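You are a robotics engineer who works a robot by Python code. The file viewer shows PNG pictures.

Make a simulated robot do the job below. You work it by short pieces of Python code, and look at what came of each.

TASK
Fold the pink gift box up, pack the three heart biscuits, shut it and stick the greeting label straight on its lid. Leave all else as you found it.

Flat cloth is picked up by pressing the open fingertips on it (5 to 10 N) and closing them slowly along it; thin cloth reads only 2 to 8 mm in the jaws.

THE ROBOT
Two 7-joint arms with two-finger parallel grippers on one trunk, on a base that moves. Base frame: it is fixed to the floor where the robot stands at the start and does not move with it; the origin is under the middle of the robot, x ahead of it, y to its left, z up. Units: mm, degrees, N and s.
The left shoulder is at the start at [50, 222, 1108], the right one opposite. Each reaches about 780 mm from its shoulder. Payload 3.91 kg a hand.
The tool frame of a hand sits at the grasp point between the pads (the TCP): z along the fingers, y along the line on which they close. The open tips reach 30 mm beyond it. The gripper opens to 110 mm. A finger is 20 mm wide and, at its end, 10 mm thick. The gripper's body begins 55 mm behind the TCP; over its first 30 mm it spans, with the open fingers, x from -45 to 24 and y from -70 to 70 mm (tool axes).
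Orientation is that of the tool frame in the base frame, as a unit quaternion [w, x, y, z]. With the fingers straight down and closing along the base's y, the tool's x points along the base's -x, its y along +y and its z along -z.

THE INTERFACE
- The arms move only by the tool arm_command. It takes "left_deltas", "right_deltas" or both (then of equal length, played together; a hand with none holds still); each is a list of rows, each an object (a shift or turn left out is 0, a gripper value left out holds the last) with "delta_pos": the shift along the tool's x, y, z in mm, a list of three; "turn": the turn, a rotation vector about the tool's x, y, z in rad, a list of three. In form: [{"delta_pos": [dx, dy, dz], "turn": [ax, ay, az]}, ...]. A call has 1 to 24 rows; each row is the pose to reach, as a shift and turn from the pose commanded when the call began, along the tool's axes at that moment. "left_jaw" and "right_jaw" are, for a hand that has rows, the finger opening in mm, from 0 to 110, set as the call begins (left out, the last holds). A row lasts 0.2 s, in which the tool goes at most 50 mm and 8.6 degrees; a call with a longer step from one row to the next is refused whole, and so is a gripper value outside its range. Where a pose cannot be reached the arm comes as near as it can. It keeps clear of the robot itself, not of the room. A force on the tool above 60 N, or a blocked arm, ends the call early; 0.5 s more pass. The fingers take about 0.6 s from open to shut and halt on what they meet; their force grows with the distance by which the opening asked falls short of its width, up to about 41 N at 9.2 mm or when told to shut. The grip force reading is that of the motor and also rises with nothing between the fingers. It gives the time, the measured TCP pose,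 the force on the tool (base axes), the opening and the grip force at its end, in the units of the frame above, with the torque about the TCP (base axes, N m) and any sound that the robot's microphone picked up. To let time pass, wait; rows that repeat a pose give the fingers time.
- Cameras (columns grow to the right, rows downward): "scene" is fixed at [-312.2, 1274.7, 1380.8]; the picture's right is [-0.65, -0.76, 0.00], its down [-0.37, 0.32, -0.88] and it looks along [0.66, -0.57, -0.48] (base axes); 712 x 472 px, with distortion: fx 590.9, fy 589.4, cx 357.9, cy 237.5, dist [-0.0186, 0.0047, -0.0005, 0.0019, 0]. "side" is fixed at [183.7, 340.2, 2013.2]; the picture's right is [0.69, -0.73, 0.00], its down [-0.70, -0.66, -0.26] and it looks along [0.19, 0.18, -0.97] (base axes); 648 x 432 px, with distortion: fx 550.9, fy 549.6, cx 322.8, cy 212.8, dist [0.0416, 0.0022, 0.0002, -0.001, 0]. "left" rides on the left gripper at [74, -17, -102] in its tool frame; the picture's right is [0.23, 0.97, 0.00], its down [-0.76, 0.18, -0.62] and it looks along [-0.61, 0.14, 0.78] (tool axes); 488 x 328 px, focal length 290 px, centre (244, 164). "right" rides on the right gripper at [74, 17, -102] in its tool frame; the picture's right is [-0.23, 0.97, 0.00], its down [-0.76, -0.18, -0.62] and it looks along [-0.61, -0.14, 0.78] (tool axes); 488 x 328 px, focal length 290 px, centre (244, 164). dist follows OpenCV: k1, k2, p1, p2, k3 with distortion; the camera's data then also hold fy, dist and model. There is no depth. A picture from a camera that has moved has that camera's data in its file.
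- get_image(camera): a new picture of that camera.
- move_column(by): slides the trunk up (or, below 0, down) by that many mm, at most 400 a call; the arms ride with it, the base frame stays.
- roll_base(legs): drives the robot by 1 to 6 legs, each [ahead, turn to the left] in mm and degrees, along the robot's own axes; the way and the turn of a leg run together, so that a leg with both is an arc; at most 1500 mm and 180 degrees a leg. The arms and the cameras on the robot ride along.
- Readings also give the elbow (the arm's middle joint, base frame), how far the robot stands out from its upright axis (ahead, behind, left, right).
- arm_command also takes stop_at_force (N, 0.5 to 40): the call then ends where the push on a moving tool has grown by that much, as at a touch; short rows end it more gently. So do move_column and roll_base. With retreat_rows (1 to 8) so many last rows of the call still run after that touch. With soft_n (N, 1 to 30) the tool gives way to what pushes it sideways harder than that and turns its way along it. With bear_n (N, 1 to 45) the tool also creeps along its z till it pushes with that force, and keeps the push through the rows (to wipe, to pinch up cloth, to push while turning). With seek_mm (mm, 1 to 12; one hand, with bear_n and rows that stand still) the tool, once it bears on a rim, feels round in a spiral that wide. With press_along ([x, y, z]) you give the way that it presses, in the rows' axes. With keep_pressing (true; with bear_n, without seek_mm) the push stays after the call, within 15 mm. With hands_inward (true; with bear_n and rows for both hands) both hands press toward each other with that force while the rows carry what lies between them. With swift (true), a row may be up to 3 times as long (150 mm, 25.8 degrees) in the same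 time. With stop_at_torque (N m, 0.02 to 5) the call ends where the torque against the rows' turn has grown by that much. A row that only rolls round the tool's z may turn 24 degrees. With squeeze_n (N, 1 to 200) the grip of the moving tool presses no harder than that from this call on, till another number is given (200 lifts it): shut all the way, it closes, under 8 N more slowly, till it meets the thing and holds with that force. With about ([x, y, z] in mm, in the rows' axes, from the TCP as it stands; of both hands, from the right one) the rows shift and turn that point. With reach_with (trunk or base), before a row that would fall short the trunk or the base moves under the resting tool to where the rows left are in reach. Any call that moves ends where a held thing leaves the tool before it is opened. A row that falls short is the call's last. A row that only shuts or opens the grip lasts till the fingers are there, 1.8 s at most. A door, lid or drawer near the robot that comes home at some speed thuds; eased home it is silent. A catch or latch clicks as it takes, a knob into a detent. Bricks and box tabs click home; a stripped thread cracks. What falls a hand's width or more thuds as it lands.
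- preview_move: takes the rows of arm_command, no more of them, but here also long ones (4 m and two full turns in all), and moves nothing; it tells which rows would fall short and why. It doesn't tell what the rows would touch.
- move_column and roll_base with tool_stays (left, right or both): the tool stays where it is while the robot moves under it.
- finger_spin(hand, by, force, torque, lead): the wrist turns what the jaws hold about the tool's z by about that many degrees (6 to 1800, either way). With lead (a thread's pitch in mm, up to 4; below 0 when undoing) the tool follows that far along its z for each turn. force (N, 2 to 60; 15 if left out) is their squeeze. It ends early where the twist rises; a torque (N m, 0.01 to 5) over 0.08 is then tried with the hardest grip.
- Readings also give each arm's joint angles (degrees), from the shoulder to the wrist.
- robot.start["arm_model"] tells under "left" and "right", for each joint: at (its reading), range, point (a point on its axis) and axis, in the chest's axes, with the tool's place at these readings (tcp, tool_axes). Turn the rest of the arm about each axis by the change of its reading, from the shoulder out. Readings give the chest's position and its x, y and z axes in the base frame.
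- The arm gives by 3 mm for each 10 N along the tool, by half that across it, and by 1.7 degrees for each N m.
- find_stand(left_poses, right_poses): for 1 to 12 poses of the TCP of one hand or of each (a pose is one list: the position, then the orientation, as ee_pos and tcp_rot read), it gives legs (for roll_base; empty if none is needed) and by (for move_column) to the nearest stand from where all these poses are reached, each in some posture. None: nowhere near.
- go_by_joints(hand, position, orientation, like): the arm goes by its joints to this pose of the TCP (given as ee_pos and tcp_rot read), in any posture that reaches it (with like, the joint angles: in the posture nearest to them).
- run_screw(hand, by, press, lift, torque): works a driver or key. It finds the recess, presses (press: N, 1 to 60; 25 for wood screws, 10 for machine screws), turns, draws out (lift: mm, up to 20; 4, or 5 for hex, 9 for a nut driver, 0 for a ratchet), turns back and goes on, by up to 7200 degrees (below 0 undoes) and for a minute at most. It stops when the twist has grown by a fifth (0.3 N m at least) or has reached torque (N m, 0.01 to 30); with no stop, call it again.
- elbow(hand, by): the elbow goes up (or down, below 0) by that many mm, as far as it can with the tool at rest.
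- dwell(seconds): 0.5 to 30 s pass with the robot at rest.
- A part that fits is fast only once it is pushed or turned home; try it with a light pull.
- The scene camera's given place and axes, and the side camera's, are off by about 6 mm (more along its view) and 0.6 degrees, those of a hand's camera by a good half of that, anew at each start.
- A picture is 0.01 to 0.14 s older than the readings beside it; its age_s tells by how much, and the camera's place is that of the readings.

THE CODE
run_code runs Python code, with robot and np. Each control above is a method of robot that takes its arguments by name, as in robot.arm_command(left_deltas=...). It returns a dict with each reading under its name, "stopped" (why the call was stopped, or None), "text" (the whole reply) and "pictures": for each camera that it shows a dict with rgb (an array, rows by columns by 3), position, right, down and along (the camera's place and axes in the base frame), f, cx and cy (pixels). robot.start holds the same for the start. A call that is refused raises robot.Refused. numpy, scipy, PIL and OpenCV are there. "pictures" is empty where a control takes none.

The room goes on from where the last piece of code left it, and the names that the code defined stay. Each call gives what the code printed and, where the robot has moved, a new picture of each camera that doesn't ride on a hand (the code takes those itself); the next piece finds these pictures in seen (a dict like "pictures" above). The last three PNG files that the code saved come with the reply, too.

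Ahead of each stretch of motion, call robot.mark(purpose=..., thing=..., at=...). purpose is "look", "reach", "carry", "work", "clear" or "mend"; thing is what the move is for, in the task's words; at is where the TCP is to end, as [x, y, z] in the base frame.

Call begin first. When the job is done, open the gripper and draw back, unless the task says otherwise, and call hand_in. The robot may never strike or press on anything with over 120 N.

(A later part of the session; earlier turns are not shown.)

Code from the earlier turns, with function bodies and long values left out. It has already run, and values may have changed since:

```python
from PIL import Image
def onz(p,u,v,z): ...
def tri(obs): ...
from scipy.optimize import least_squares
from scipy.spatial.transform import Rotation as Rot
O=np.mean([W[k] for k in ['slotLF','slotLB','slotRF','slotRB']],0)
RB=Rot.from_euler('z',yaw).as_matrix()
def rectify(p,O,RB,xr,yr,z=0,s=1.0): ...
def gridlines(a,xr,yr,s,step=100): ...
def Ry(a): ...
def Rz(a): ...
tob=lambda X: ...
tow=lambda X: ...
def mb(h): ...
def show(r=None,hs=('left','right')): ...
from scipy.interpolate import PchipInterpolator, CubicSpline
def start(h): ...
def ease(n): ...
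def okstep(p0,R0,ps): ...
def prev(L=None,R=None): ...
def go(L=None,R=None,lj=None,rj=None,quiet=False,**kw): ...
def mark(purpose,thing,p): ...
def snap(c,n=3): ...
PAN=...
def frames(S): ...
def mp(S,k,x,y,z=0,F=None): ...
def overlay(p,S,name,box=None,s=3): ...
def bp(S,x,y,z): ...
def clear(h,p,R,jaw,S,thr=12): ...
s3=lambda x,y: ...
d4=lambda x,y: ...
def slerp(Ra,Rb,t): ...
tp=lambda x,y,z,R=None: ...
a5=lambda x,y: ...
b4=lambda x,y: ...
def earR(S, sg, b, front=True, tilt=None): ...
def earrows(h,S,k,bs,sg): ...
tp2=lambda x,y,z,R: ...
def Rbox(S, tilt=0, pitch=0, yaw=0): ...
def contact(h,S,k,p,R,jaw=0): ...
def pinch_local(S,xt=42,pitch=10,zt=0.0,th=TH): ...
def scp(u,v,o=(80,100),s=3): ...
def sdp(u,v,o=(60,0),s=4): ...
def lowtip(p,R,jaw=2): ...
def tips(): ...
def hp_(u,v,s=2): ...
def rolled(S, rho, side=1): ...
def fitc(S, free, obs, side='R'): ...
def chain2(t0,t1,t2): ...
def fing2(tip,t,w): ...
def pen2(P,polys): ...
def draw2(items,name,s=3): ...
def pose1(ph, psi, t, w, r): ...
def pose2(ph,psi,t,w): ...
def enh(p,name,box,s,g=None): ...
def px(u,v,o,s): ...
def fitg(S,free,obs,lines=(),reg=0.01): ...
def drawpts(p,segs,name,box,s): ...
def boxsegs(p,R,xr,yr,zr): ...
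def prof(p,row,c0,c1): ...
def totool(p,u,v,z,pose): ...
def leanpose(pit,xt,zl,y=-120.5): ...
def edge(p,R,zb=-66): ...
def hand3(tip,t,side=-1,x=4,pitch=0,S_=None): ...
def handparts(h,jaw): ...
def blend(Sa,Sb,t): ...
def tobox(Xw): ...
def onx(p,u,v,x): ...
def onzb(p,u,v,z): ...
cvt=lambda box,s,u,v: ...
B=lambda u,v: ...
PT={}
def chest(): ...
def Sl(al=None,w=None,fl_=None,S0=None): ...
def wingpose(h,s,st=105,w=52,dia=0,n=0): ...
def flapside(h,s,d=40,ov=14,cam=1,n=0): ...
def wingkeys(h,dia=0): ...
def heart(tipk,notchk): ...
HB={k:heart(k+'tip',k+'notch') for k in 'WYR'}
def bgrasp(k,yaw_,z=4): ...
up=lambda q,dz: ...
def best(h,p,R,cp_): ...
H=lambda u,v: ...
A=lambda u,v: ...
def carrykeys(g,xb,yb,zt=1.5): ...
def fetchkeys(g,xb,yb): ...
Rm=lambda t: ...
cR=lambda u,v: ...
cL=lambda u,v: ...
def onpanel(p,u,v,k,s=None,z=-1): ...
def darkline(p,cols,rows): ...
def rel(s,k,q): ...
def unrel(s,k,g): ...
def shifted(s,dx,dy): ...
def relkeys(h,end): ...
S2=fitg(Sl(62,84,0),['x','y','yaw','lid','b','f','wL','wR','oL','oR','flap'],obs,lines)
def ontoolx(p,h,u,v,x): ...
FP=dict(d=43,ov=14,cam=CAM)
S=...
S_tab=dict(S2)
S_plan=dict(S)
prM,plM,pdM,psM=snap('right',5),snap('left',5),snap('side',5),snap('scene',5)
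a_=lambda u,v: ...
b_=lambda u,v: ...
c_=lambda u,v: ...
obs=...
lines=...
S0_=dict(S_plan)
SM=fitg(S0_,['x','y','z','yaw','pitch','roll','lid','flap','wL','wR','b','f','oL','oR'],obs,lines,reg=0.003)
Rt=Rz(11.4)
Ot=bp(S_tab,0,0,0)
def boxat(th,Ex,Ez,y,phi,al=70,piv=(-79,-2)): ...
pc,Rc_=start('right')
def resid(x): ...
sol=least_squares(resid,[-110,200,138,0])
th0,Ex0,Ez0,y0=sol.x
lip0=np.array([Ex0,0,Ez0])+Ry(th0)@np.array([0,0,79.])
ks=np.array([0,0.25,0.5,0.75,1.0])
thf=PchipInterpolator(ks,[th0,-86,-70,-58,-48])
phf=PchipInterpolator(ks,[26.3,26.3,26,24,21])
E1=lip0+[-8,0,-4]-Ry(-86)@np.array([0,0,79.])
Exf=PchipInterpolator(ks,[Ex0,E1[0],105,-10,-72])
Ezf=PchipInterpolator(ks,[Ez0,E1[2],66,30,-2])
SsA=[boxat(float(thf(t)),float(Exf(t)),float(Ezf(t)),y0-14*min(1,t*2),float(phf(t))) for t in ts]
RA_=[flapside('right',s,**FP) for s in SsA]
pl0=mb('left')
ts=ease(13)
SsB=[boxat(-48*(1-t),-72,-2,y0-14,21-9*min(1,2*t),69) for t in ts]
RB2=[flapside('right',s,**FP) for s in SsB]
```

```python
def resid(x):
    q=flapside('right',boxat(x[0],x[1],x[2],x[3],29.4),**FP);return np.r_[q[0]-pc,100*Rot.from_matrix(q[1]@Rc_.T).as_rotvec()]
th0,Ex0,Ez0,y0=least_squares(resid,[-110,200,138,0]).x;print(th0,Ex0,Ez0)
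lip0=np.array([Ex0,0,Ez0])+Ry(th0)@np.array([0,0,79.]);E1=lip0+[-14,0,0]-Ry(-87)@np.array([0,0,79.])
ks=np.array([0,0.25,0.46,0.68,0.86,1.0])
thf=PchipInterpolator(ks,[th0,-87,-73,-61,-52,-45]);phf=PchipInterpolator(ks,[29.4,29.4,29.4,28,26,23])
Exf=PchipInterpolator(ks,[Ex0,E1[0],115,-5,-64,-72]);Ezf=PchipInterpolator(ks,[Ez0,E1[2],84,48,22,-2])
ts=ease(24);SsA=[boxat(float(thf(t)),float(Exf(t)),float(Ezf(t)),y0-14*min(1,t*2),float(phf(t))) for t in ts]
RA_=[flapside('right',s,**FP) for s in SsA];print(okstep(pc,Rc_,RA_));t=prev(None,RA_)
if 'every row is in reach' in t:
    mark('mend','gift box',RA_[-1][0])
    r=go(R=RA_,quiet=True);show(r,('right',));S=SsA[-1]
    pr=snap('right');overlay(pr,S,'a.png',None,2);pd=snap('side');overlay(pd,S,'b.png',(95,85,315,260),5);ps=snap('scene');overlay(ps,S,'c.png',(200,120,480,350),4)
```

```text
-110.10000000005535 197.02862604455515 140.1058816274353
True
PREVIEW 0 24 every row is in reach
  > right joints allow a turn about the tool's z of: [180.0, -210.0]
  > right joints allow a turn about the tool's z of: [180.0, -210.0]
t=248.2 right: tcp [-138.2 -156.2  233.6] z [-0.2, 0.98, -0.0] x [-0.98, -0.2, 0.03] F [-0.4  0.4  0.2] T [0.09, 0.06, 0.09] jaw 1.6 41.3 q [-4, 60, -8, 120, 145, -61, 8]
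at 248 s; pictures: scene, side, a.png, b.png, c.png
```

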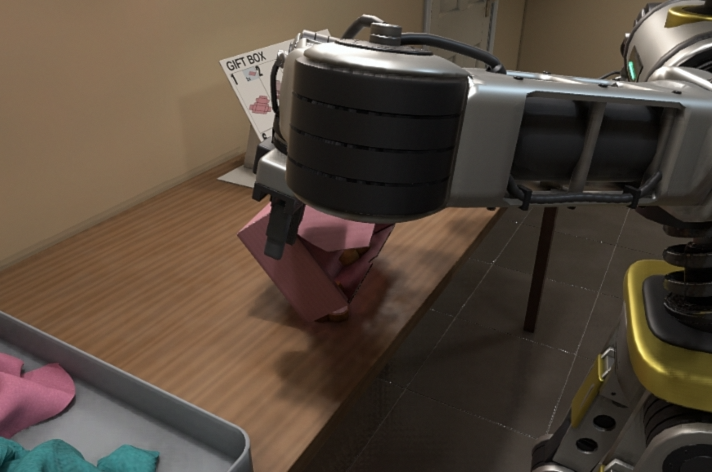

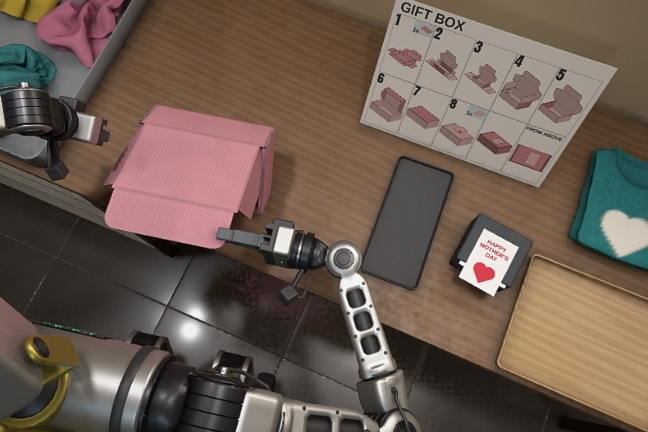

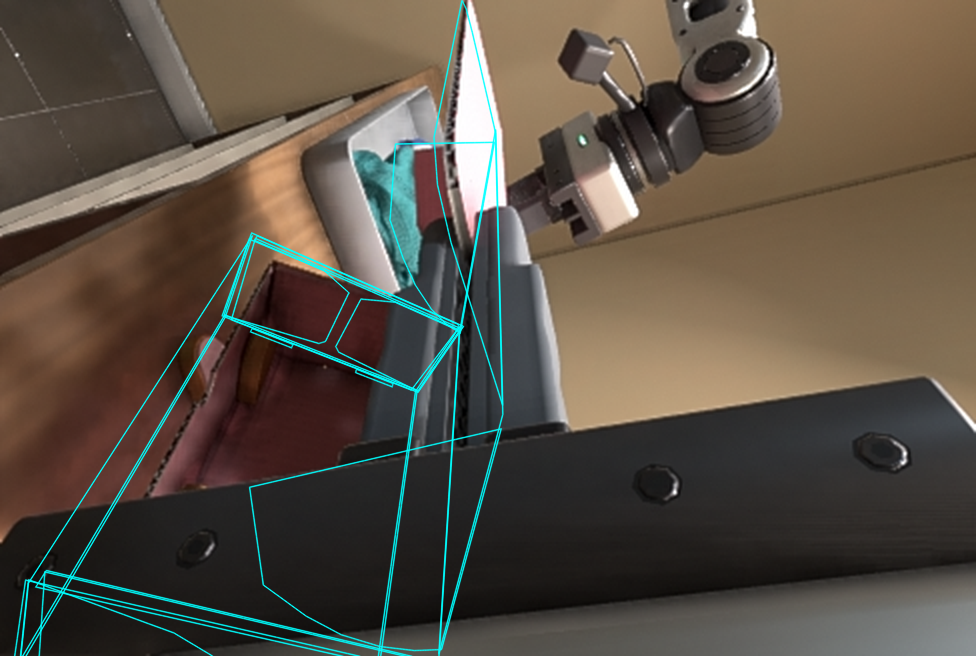

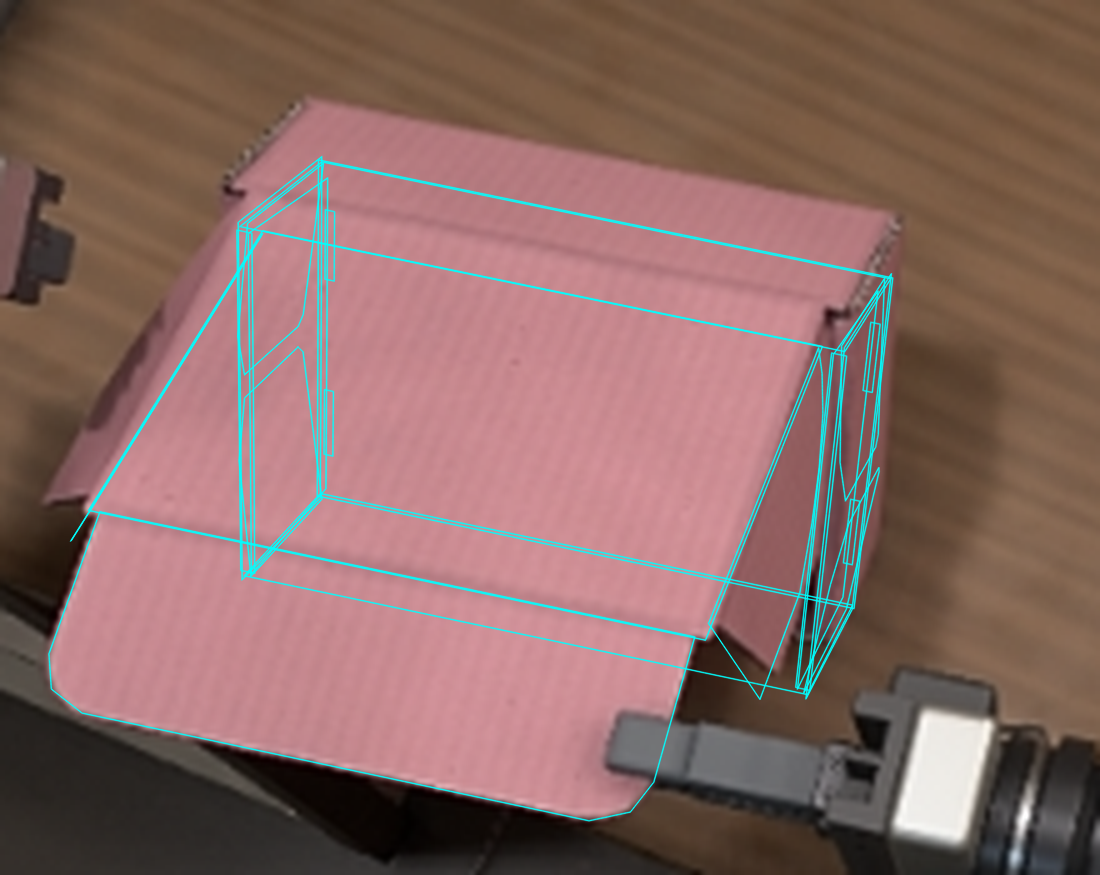

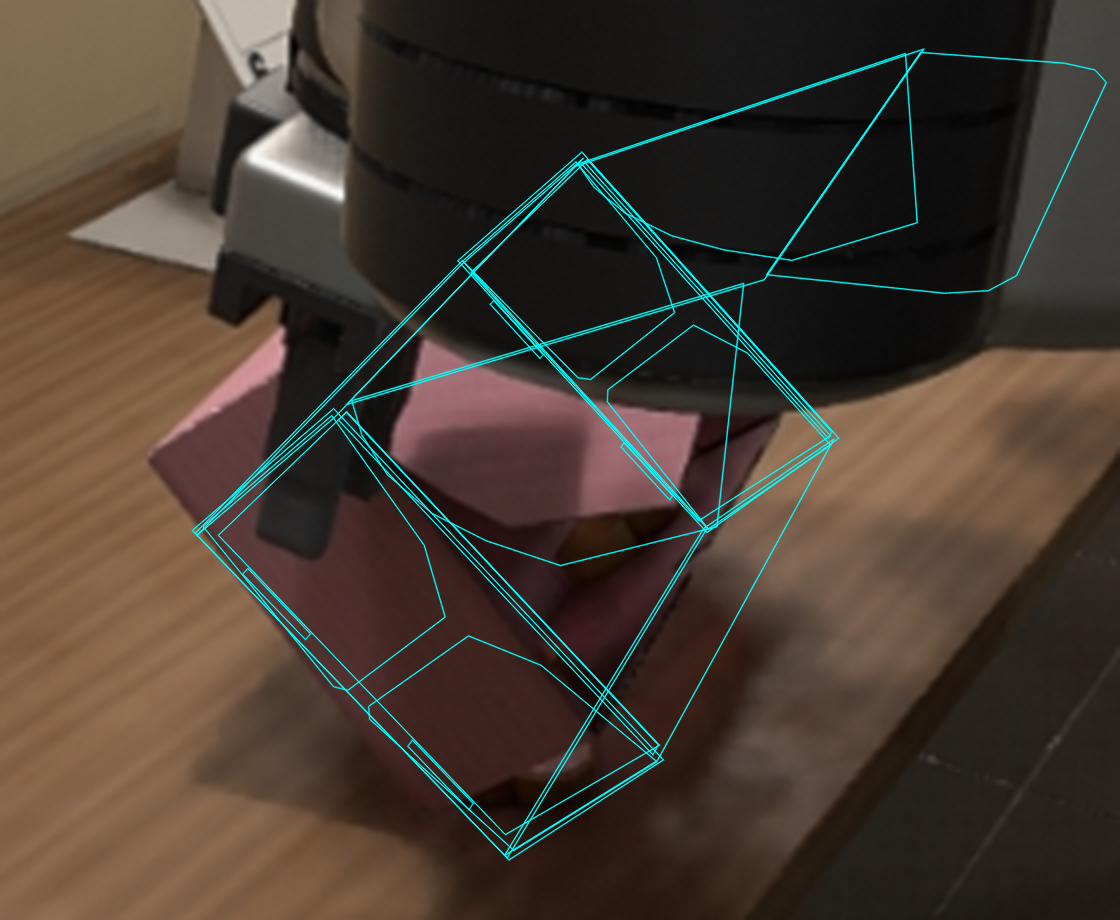

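```python
print(r['text'])
prN,plN,pdN,psN=snap('right',6),snap('left',6),snap('side',6),snap('scene',6)
enh(prN,'a.png',(50,110,230,260),6,0.6);enh(psN,'b.png',(225,200,415,345),6,0.6);enh(plN,'c.png',(0,0,488,328),2,0.7)
```

```text
time: 248.2
left_ee_pos: [200.6, 943.8, 1057.3]
left_tcp_rot: [0.128, -0.262, 0.956, 0.036]
left_ft_force: [-0.7, 0.8, -0.2]
left_torque: [0.03, 0.0, 0.02]
left_grip_width: 26.2
left_gripper_force: 0.1
left_joint angles: [102.9, 44.2, -102.9, 112.1, 82.8, -77.3, 68.9]
left_elbow: [-85.0, 1071.6, 1273.2]
right_ee_pos: [241.8, 596.1, 1086.7]
right_tcp_rot: [-0.201, -0.178, 0.685, 0.678]
right_ft_force: [-0.5, 0.2, 0.2]
right_torque: [0.06, 0.09, 0.09]
right_grip_width: 1.6
right_gripper_force: 41.3
right_joint angles: [-4.0, 59.5, -8.2, 120.3, 144.7, -60.8, 8.0]
right_elbow: [184.9, 193.6, 1074.6]
right joints allow a turn about the tool's z of: [180.0, -210.0]
trunk travel left (down, up): [-468.0, 14.0]
robot x, y, heading: [-109.9, 572.5, 30.3]
stands out: [483.0, 293.0, 480.0, 551.0]
chest position: [-109.1, 573.1, 1226.8]
chest axes: [[0.8619, 0.507, 0.0001], [-0.507, 0.8619, 0.0], [0.0, -0.0001, 1.0]]
at 248 s; pictures: a.png, b.png, c.png
```

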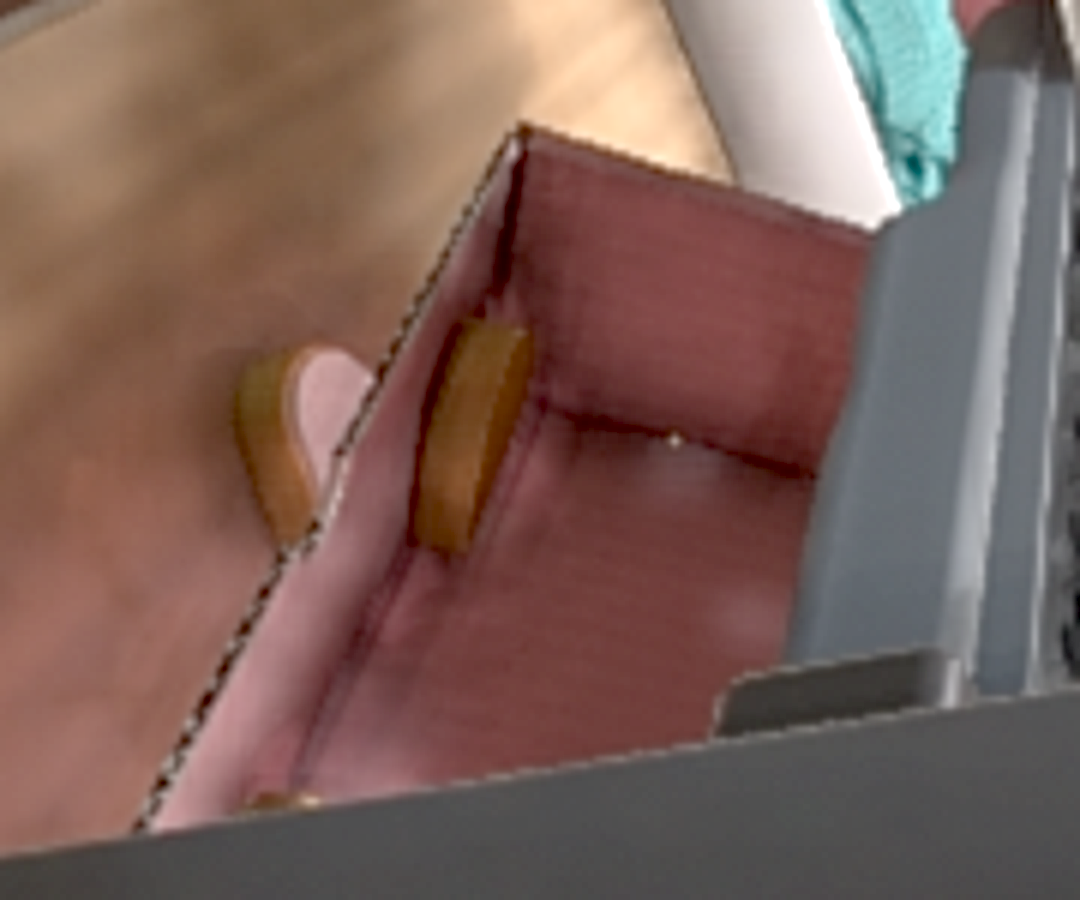

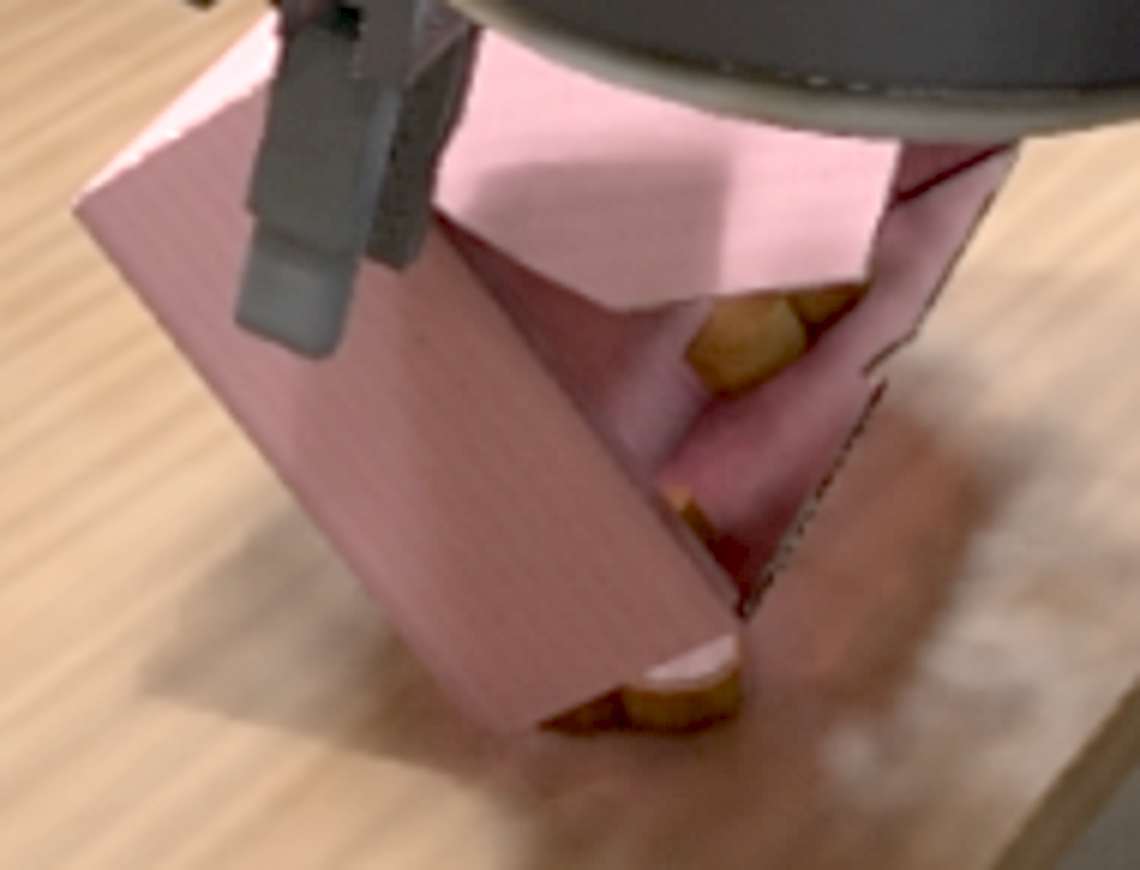

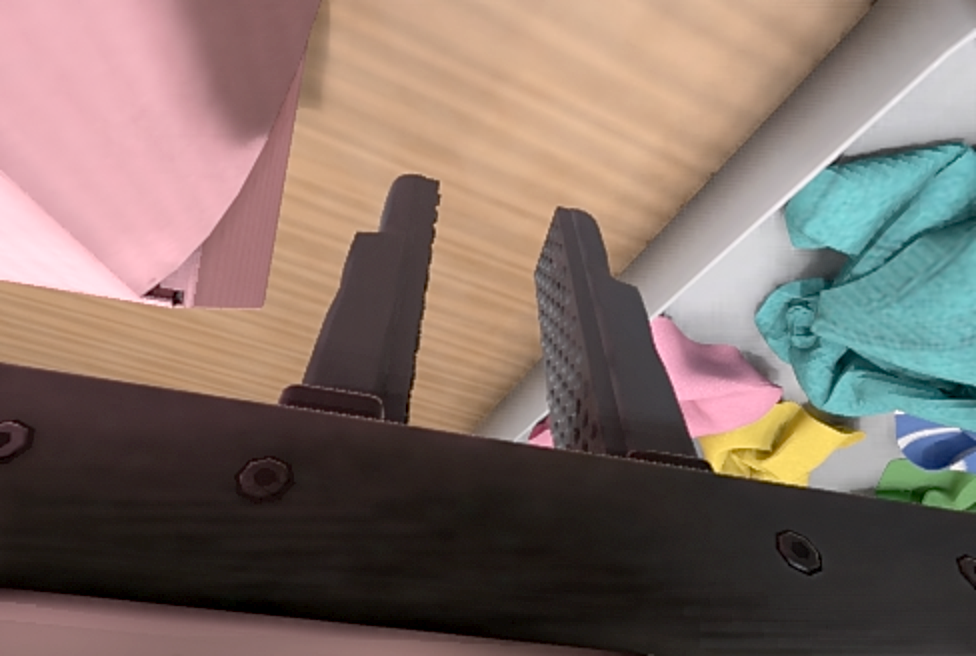

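```python
a_=lambda u,v:cvt((50,110),6,u,v);b_=lambda u,v:cvt((225,200),6,u,v);c_=lambda u,v:cvt((95,85),5,u,v);d_=lambda u,v:cvt((0,0),2,u,v)
obs=[(psN,'oL',(80.3,122,-2),b_(73,205)),(psN,'oL',(-80.3,202.5,-2),b_(742,628)),(psN,'wL',(280.5,181.5,-2),b_(866,278)),(psN,'wL',(225,181.5,-2),b_(620,312)),
(pdN,'oL',(80.3,122,-1),c_(303,98)),(pdN,'oL',(80.3,202.5,-1),c_(223,186)),(pdN,'oR',(80.3,-122,-1),c_(900,215)),(pdN,'oR',(80.3,-202.5,-1),c_(846,313)),(pdN,'lid',(312,112,-2),c_(86,510)),(pdN,'lid',(312,-112,-2),c_(706,640)),(pdN,'wR',(280.5,-181.5,-2),c_(778,672)),(pdN,'wL',(280.5,181.5,-2),c_(44,502)),
(prN,'oL',(-80.3,202.5,-1),a_(522,125)),(plN,'oL',(80.3,122,-2),d_(263,308)),(plN,'oL',(80.3,202.5,-2),d_(195,305))]
lines=[(pdN,'flap',(384,-90,-2),(384,90,-2),c_(300,760)),(prN,'f',(-157,-121,-1),(-157,121,-1),a_(180,750)),(prN,'f',(-157,-121,-1),(-157,121,-1),a_(410,325)),(psN,'oL',(80.3,122,-2),(-80.3,122,-2),b_(350,555)),(psN,'oL',(-80.3,202,-2),(-80.3,122,-2),b_(560,712)),(psN,'f',(-157,-121,-1),(-157,121,-1),b_(975,225))]
SN=fitg(S,['x','y','z','yaw','pitch','roll','lid','flap','wL','wR','f'],obs,lines,reg=0.003);print('alpha',90-SN['lid'])
tt=lambda X:Rt.T@(X-Ot)
for k,xy in(('f',(-157,121)),('f',(-157,-121)),('base',(-80,122)),('base',(-80,-122)),('lid',(157.5,0)),('lid',(312,0))): print(k,xy,tt(mp(SN,k,*xy,-2)))
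for uv in((237,400),(280,548)): print('bis bottom',tt(tob(onz(prN,*a_(*uv),tow([0,0,-2])[2]))))
for uv in((283,390),(320,345),(372,378),(315,500)): print('bis top',tt(tob(onz(prN,*a_(*uv),tow([0,0,8.5])[2]))))
for uv in((545,728),(615,728),(680,732),(742,705)): print('scene bottom',tt(tob(onz(psN,*b_(*uv),tow([0,0,-2])[2]))))
overlay(prN,SN,'a.png',(50,110,230,260),6);overlay(psN,SN,'b.png',(225,200,415,345),6);print(rel(SN,'flap',mb('right')))
```

```text
{'x': 38.0, 'y': 6.1, 'z': 75.6, 'yaw': 11.4, 'pitch': -53.3, 'roll': 0.4, 'lid': 18.6, 'flap': 21.6, 'wL': 52.2, 'wR': 78.7, 'f': 88.6} res [1.1 0.2 0.6 0.6 0.9 0.4 1.5 0.5 0.9 1.4 0.4 0.4 2.  0.3 5.7] [ 0.  -0.  -0.1 -1.6 -0.3  0.2]
alpha 71.36111348892189
f (-157, 121) [-106.2  107.5   56.6]
f (-157, -121) [-104.6 -134.5   55.6]
base (-80, 122) [-41.8 109.1  10.8]
base (-80, -122) [ -40.3 -134.9    9.8]
lid (157.5, 0) [ -9.3 -13.4 186.3]
lid (312, 0) [-156.2  -14.6  234.2]
bis bottom [-86.7  49.1  -2. ]
bis bottom [-58.   31.6  -2. ]
bis top [-86.   50.    8.5]
bis top [-83.9  68.    8.5]
bis top [-67.1  75.7   8.5]
bis top [-64.7  37.1   8.5]
scene bottom [-47.1  83.2  -2. ]
scene bottom [-63.2  77.8  -2. ]
scene bottom [-78.7  74.2  -2. ]
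scene bottom [-89.3  59.   -2. ]
(array([ 355.7, -122.3,   -4.5]), array([[ 1. , -0.1, -0. ],
       [ 0. ,  0. ,  1. ],
       [-0.1, -1. ,  0. ]]))
at 248 s; pictures: a.png, b.png
```

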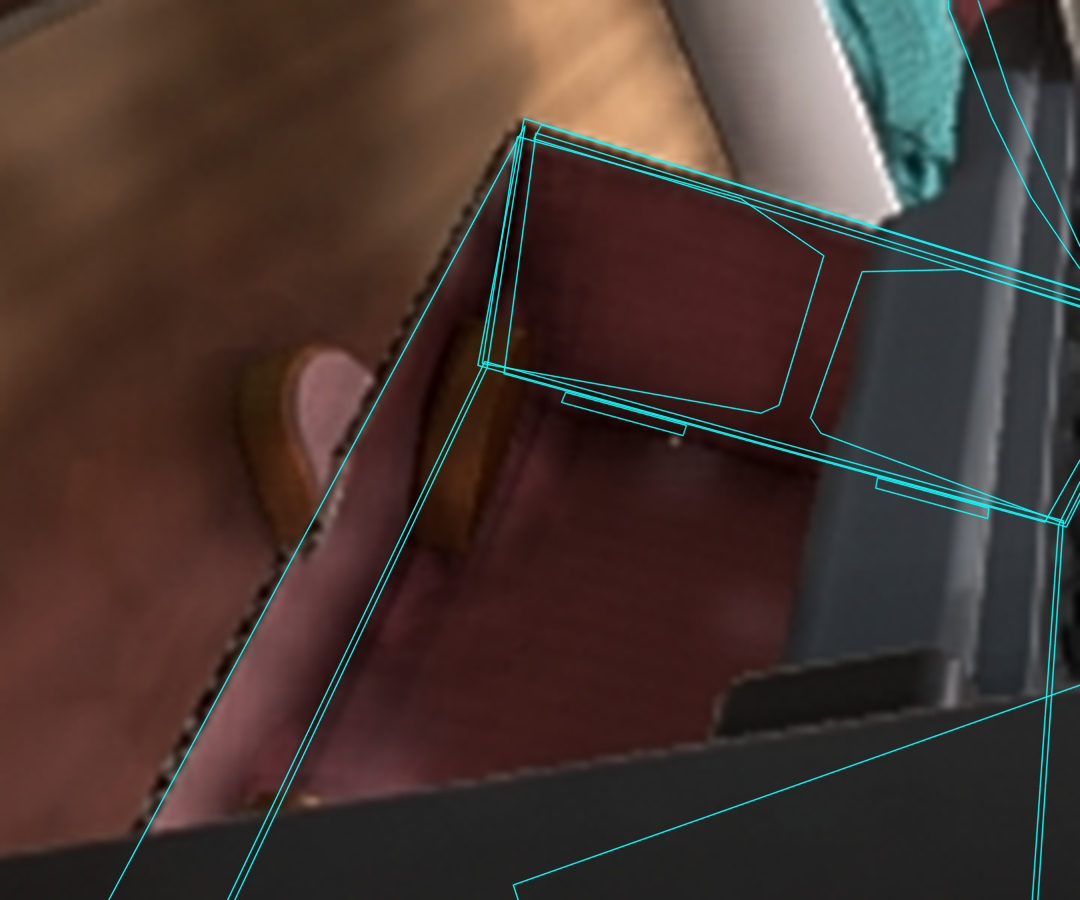

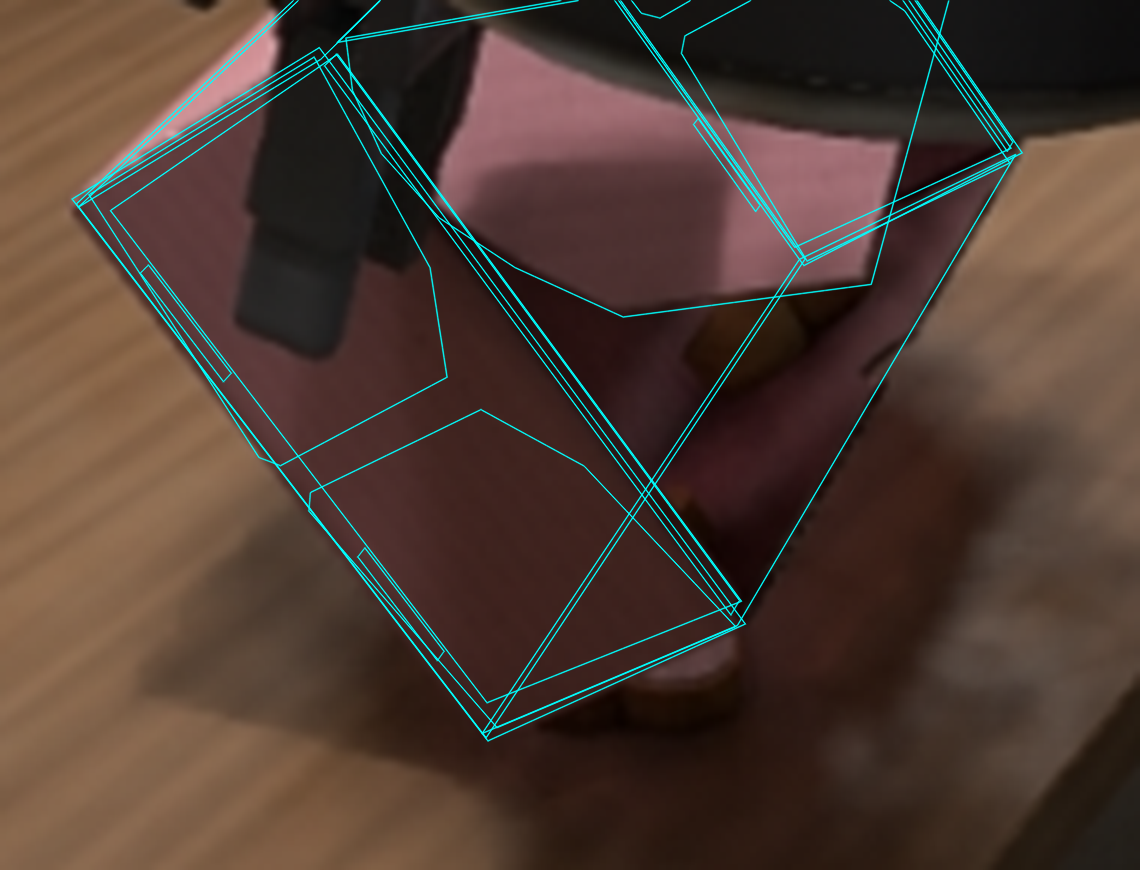

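```python
yb=y0-14
ks=np.array([0,0.27,0.5,0.75,1.0]);Exf=PchipInterpolator(ks,[-72,-66,-34,-2,3]);Ezf=PchipInterpolator(ks,[-2,24,37,24,-2]);phf=PchipInterpolator(ks,[23,25,26,26,24])
ts=ease(12);SsA=[boxat(-45+1*t,float(Exf(t)),float(Ezf(t)),yb,float(phf(t)),70+t) for t in ts]
R=[flapside('right',s,**FP) for s in SsA];print(okstep(*start('right'),R));t=prev(None,R)
if 'every row is in reach' in t:
    mark('mend','gift box',R[-1][0])
    r=go(R=R,quiet=True);show(r,('right',));S=SsA[-1]
    pr=snap('right');overlay(pr,S,'a.png',None,2);pd=snap('side');overlay(pd,S,'b.png',(95,65,315,240),5);ps=snap('scene');overlay(ps,S,'c.png',(170,150,410,350),4)
```

```text
True
PREVIEW 0 12 every row is in reach
  > right joints allow a turn about the tool's z of: [170.0, -210.0]
  > right joints allow a turn about the tool's z of: [170.0, -210.0]
t=250.9 right: tcp [ -57.6 -139.1  237.8] z [-0.2, 0.98, -0.0] x [-0.98, -0.2, 0.05] F [-0.1 -0.8 -1.2] T [-0.23, 0.13, -0.02] jaw 1.6 40.8 q [19, 51, -20, 104, 140, -67, 15]
at 251 s; pictures: scene, side, a.png, b.png, c.png
```

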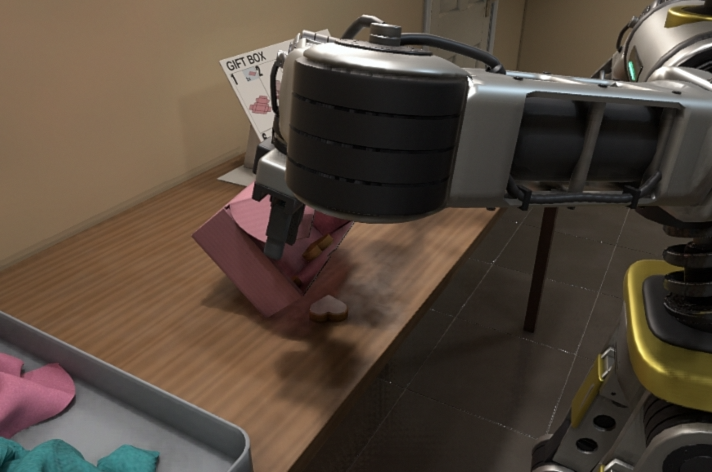

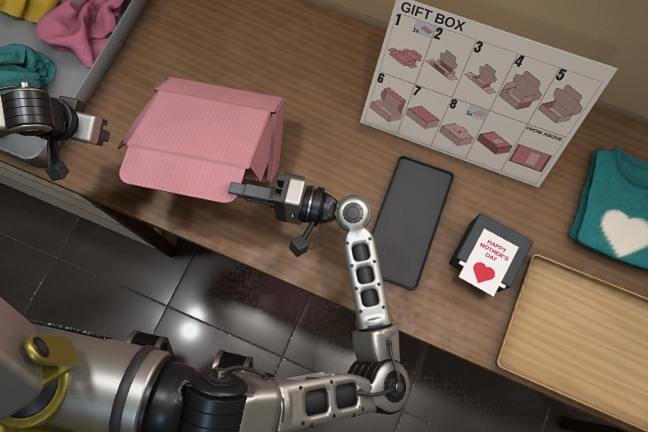

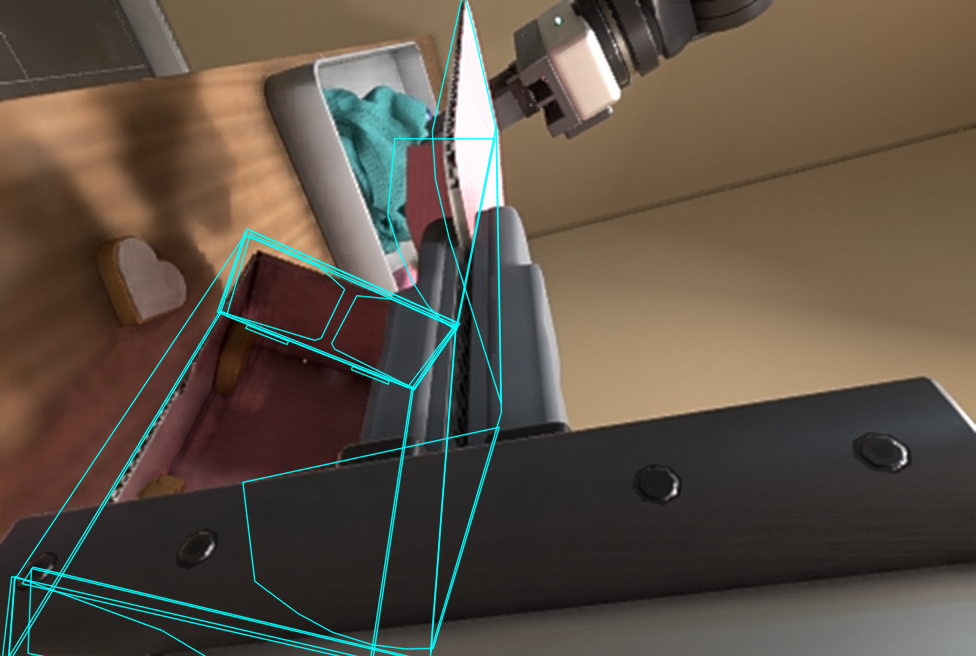

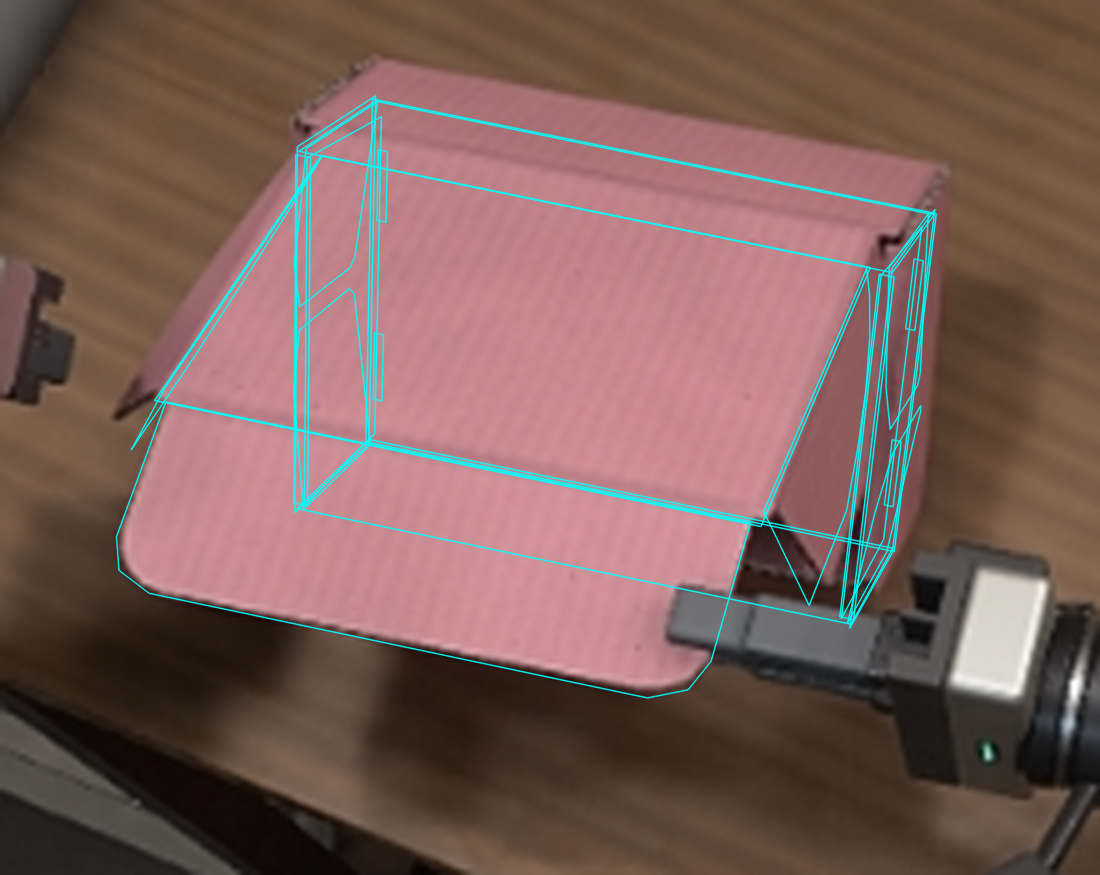

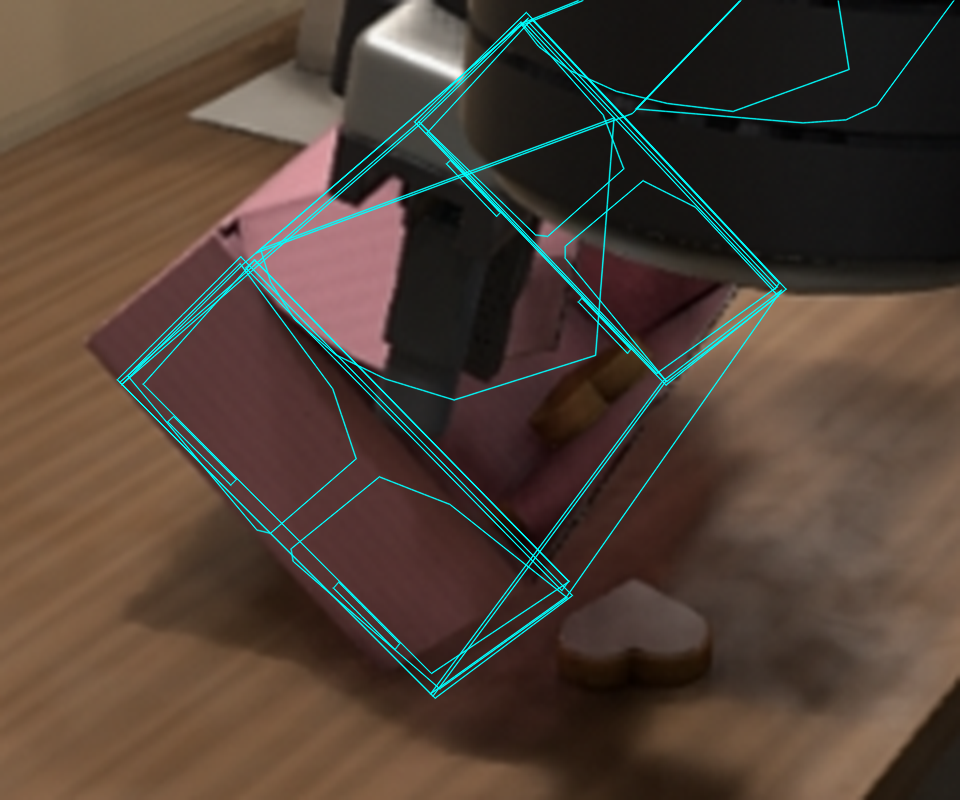

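```python
b_=lambda u,v:cvt((170,150),4,u,v);c_=lambda u,v:cvt((95,65),5,u,v)
obs=[(ps,'oL',(80.3,122,-2),b_(86,343)),(ps,'oL',(80.3,202.5,-2),b_(216,233)),(ps,'oL',(-80.3,122,-2),b_(392,670)),
(pd,'oL',(80.3,122,-1),c_(373,58)),(pd,'oL',(80.3,202.5,-1),c_(292,123)),(pd,'oR',(80.3,-122,-1),c_(948,166)),(pd,'oR',(80.3,-202.5,-1),c_(897,240)),(pd,'lid',(312,112,-2),c_(156,400)),(pd,'wR',(280.5,-181.5,-2),c_(826,592)),(pd,'wL',(280.5,181.5,-2),c_(115,417)),
(pr,'oL',(-80.3,202.5,-1),d_(258,251)),(pr,'wL',(280.5,181.5,0),d_(406,146))]
lines=[(pd,'flap',(384,-90,-2),(384,90,-2),c_(400,640)),(pr,'f',(-157,-121,-1),(-157,121,-1),d_(140,450))]
SN=fitg(S,['x','y','z','yaw','pitch','roll','lid','flap','wL','wR'],obs,lines,reg=0.003);print('alpha',90-SN['lid'])
for k,xy in(('base',(-80,122)),('base',(-80,-122)),('lid',(157.5,0)),('lid',(312,0))): print(k,xy,tt(mp(SN,k,*xy,-2)))
print(rel(SN,'flap',mb('right')))
# white biscuit
for nm,a,b in(('tip',(137,322),(634,578)),('notch',(161,261),(634,646))):
    X,e=tri([(pr,*d_(*a)),(ps,*b_(*b))]);print(nm,tob(X),tt(tob(X)),e,tob(onz(pr,*d_(*a),tow([0,0,8.5])[2])),tob(onz(ps,*b_(*b),tow([0,0,8.5])[2])))
xr,yr=(-110,30),(-10,130)
a=gridlines(rectify(pr,O,RB,xr,yr,z=8.5,s=4),xr,yr,4,50);b=gridlines(rectify(ps,O,RB,xr,yr,z=8.5,s=4),xr,yr,4,50)
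Image.fromarray((np.clip(np.hstack([a,b])/255.*1.6,0,1)*255).astype(np.uint8)).save('a.png')
```

```text
{'x': 105.5, 'y': 14.6, 'z': 65.7, 'yaw': 12.8, 'pitch': -48.2, 'roll': -2.0, 'lid': 19.8, 'flap': 17.6, 'wL': 50.5, 'wR': 79.3} res [0.3 1.1 0.8 1.  0.7 0.7 0.2 0.7 1.  1.1 1.6 1.2] [ 0.  -0.2]
alpha 70.17398907105226
base (-80, 122) [ 21.5 102.8   1.9]
base (-80, -122) [  20.9 -141.2    7.6]
lid (157.5, 0) [ 68.3 -15.3 177.2]
lid (312, 0) [-74.9 -13.6 235. ]
(array([ 353.5, -122.8,    1.3]), array([[ 1.,  0.,  0.],
       [-0., -0.,  1.],
       [ 0., -1., -0.]]))
tip [-21.7  37.    9.7] [-47.2  29.2   9.7] [np.float64(0.7409586588507062), np.float64(0.7409586588508595)] [-22.1  37.8   8.5] [-19.8  35.2   8.5]
notch [-45.3  76.7  12.6] [-62.4  72.8  12.6] [np.float64(0.8682843650853069), np.float64(0.8682843650852489)] [-43.4  82.8   8.5] [-43.3  72.3   8.5]
at 251 s; pictures: a.png
```

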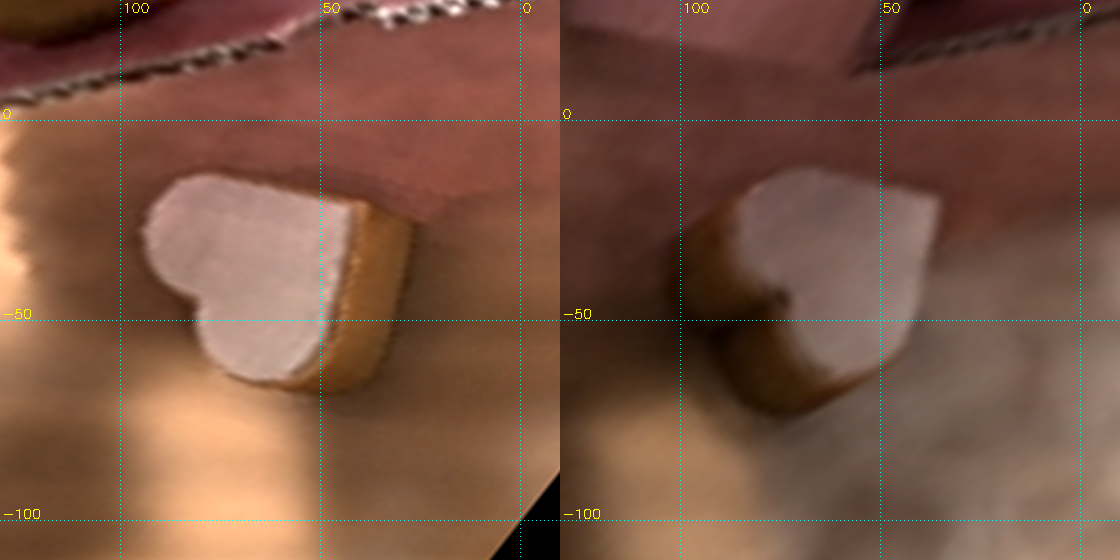

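```python
PT['Wtip']=np.array([-21.5,37,9]);PT['Wnotch']=np.array([-44.5,79,9]);HB['W']=heart('Wtip','Wnotch')
pc,Rc_=start('right')
def resid(x):
    q=flapside('right',boxat(x[0],x[1],x[2],x[3],19.6),**FP);return np.r_[q[0]-pc,100*Rot.from_matrix(q[1]@Rc_.T).as_rotvec()]
th0,Ex0,Ez0,y0_=least_squares(resid,[-48,20,5,-14]).x;print(th0,Ex0,Ez0,y0_)
ks=np.array([0,0.2,0.36,0.6,1.0])
thf=PchipInterpolator(ks,[th0,-45,-39,-25,0]);Exf=PchipInterpolator(ks,[Ex0,0,-6,-6,-6]);Ezf=PchipInterpolator(ks,[Ez0,4,-2,-2,-2]);phf=PchipInterpolator(ks,[19.6,19,13,8,4])
ts=ease(18);SsA=[boxat(float(thf(t)),float(Exf(t)),float(Ezf(t)),y0_,float(phf(t)),70-t) for t in ts]
R=[flapside('right',s,**FP) for s in SsA];print(okstep(pc,Rc_,R));t=prev(None,R)
print([clear('left',*pl0,26,s,20) for s in SsA[::3]])
if 'every row is in reach' in t:
    mark('mend','gift box',R[-1][0])
    r=go(R=R,quiet=True);show(r,('right',));S=SsA[-1]
    pr=snap('right');overlay(pr,S,'a.png',None,2);pd=snap('side');overlay(pd,S,'b.png',(115,45,315,220),5);ps=snap('scene');overlay(ps,S,'c.png',(150,150,390,350),4)
```

```text
-47.39999999999999 17.97913377502787 5.596462163574979 -13.950354565859241
True
PREVIEW 0 18 every row is in reach
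[[], [], [], [], [], []]
  > right joints allow a turn about the tool's z of: [110.0, -240.0]
  > right joints allow a turn about the tool's z of: [110.0, -240.0]
t=254.9 right: tcp [135.4 -99.9 263.1] z [-0.2, 0.98, 0.0] x [-0.42, -0.09, 0.9] F [-0.5 -1.1  2.7] T [-0.0, -0.03, 0.0] jaw 1.6 40.8 q [66, 24, -43, 34, 139, -90, 65]
at 255 s; pictures: scene, side, a.png, b.png, c.png
```

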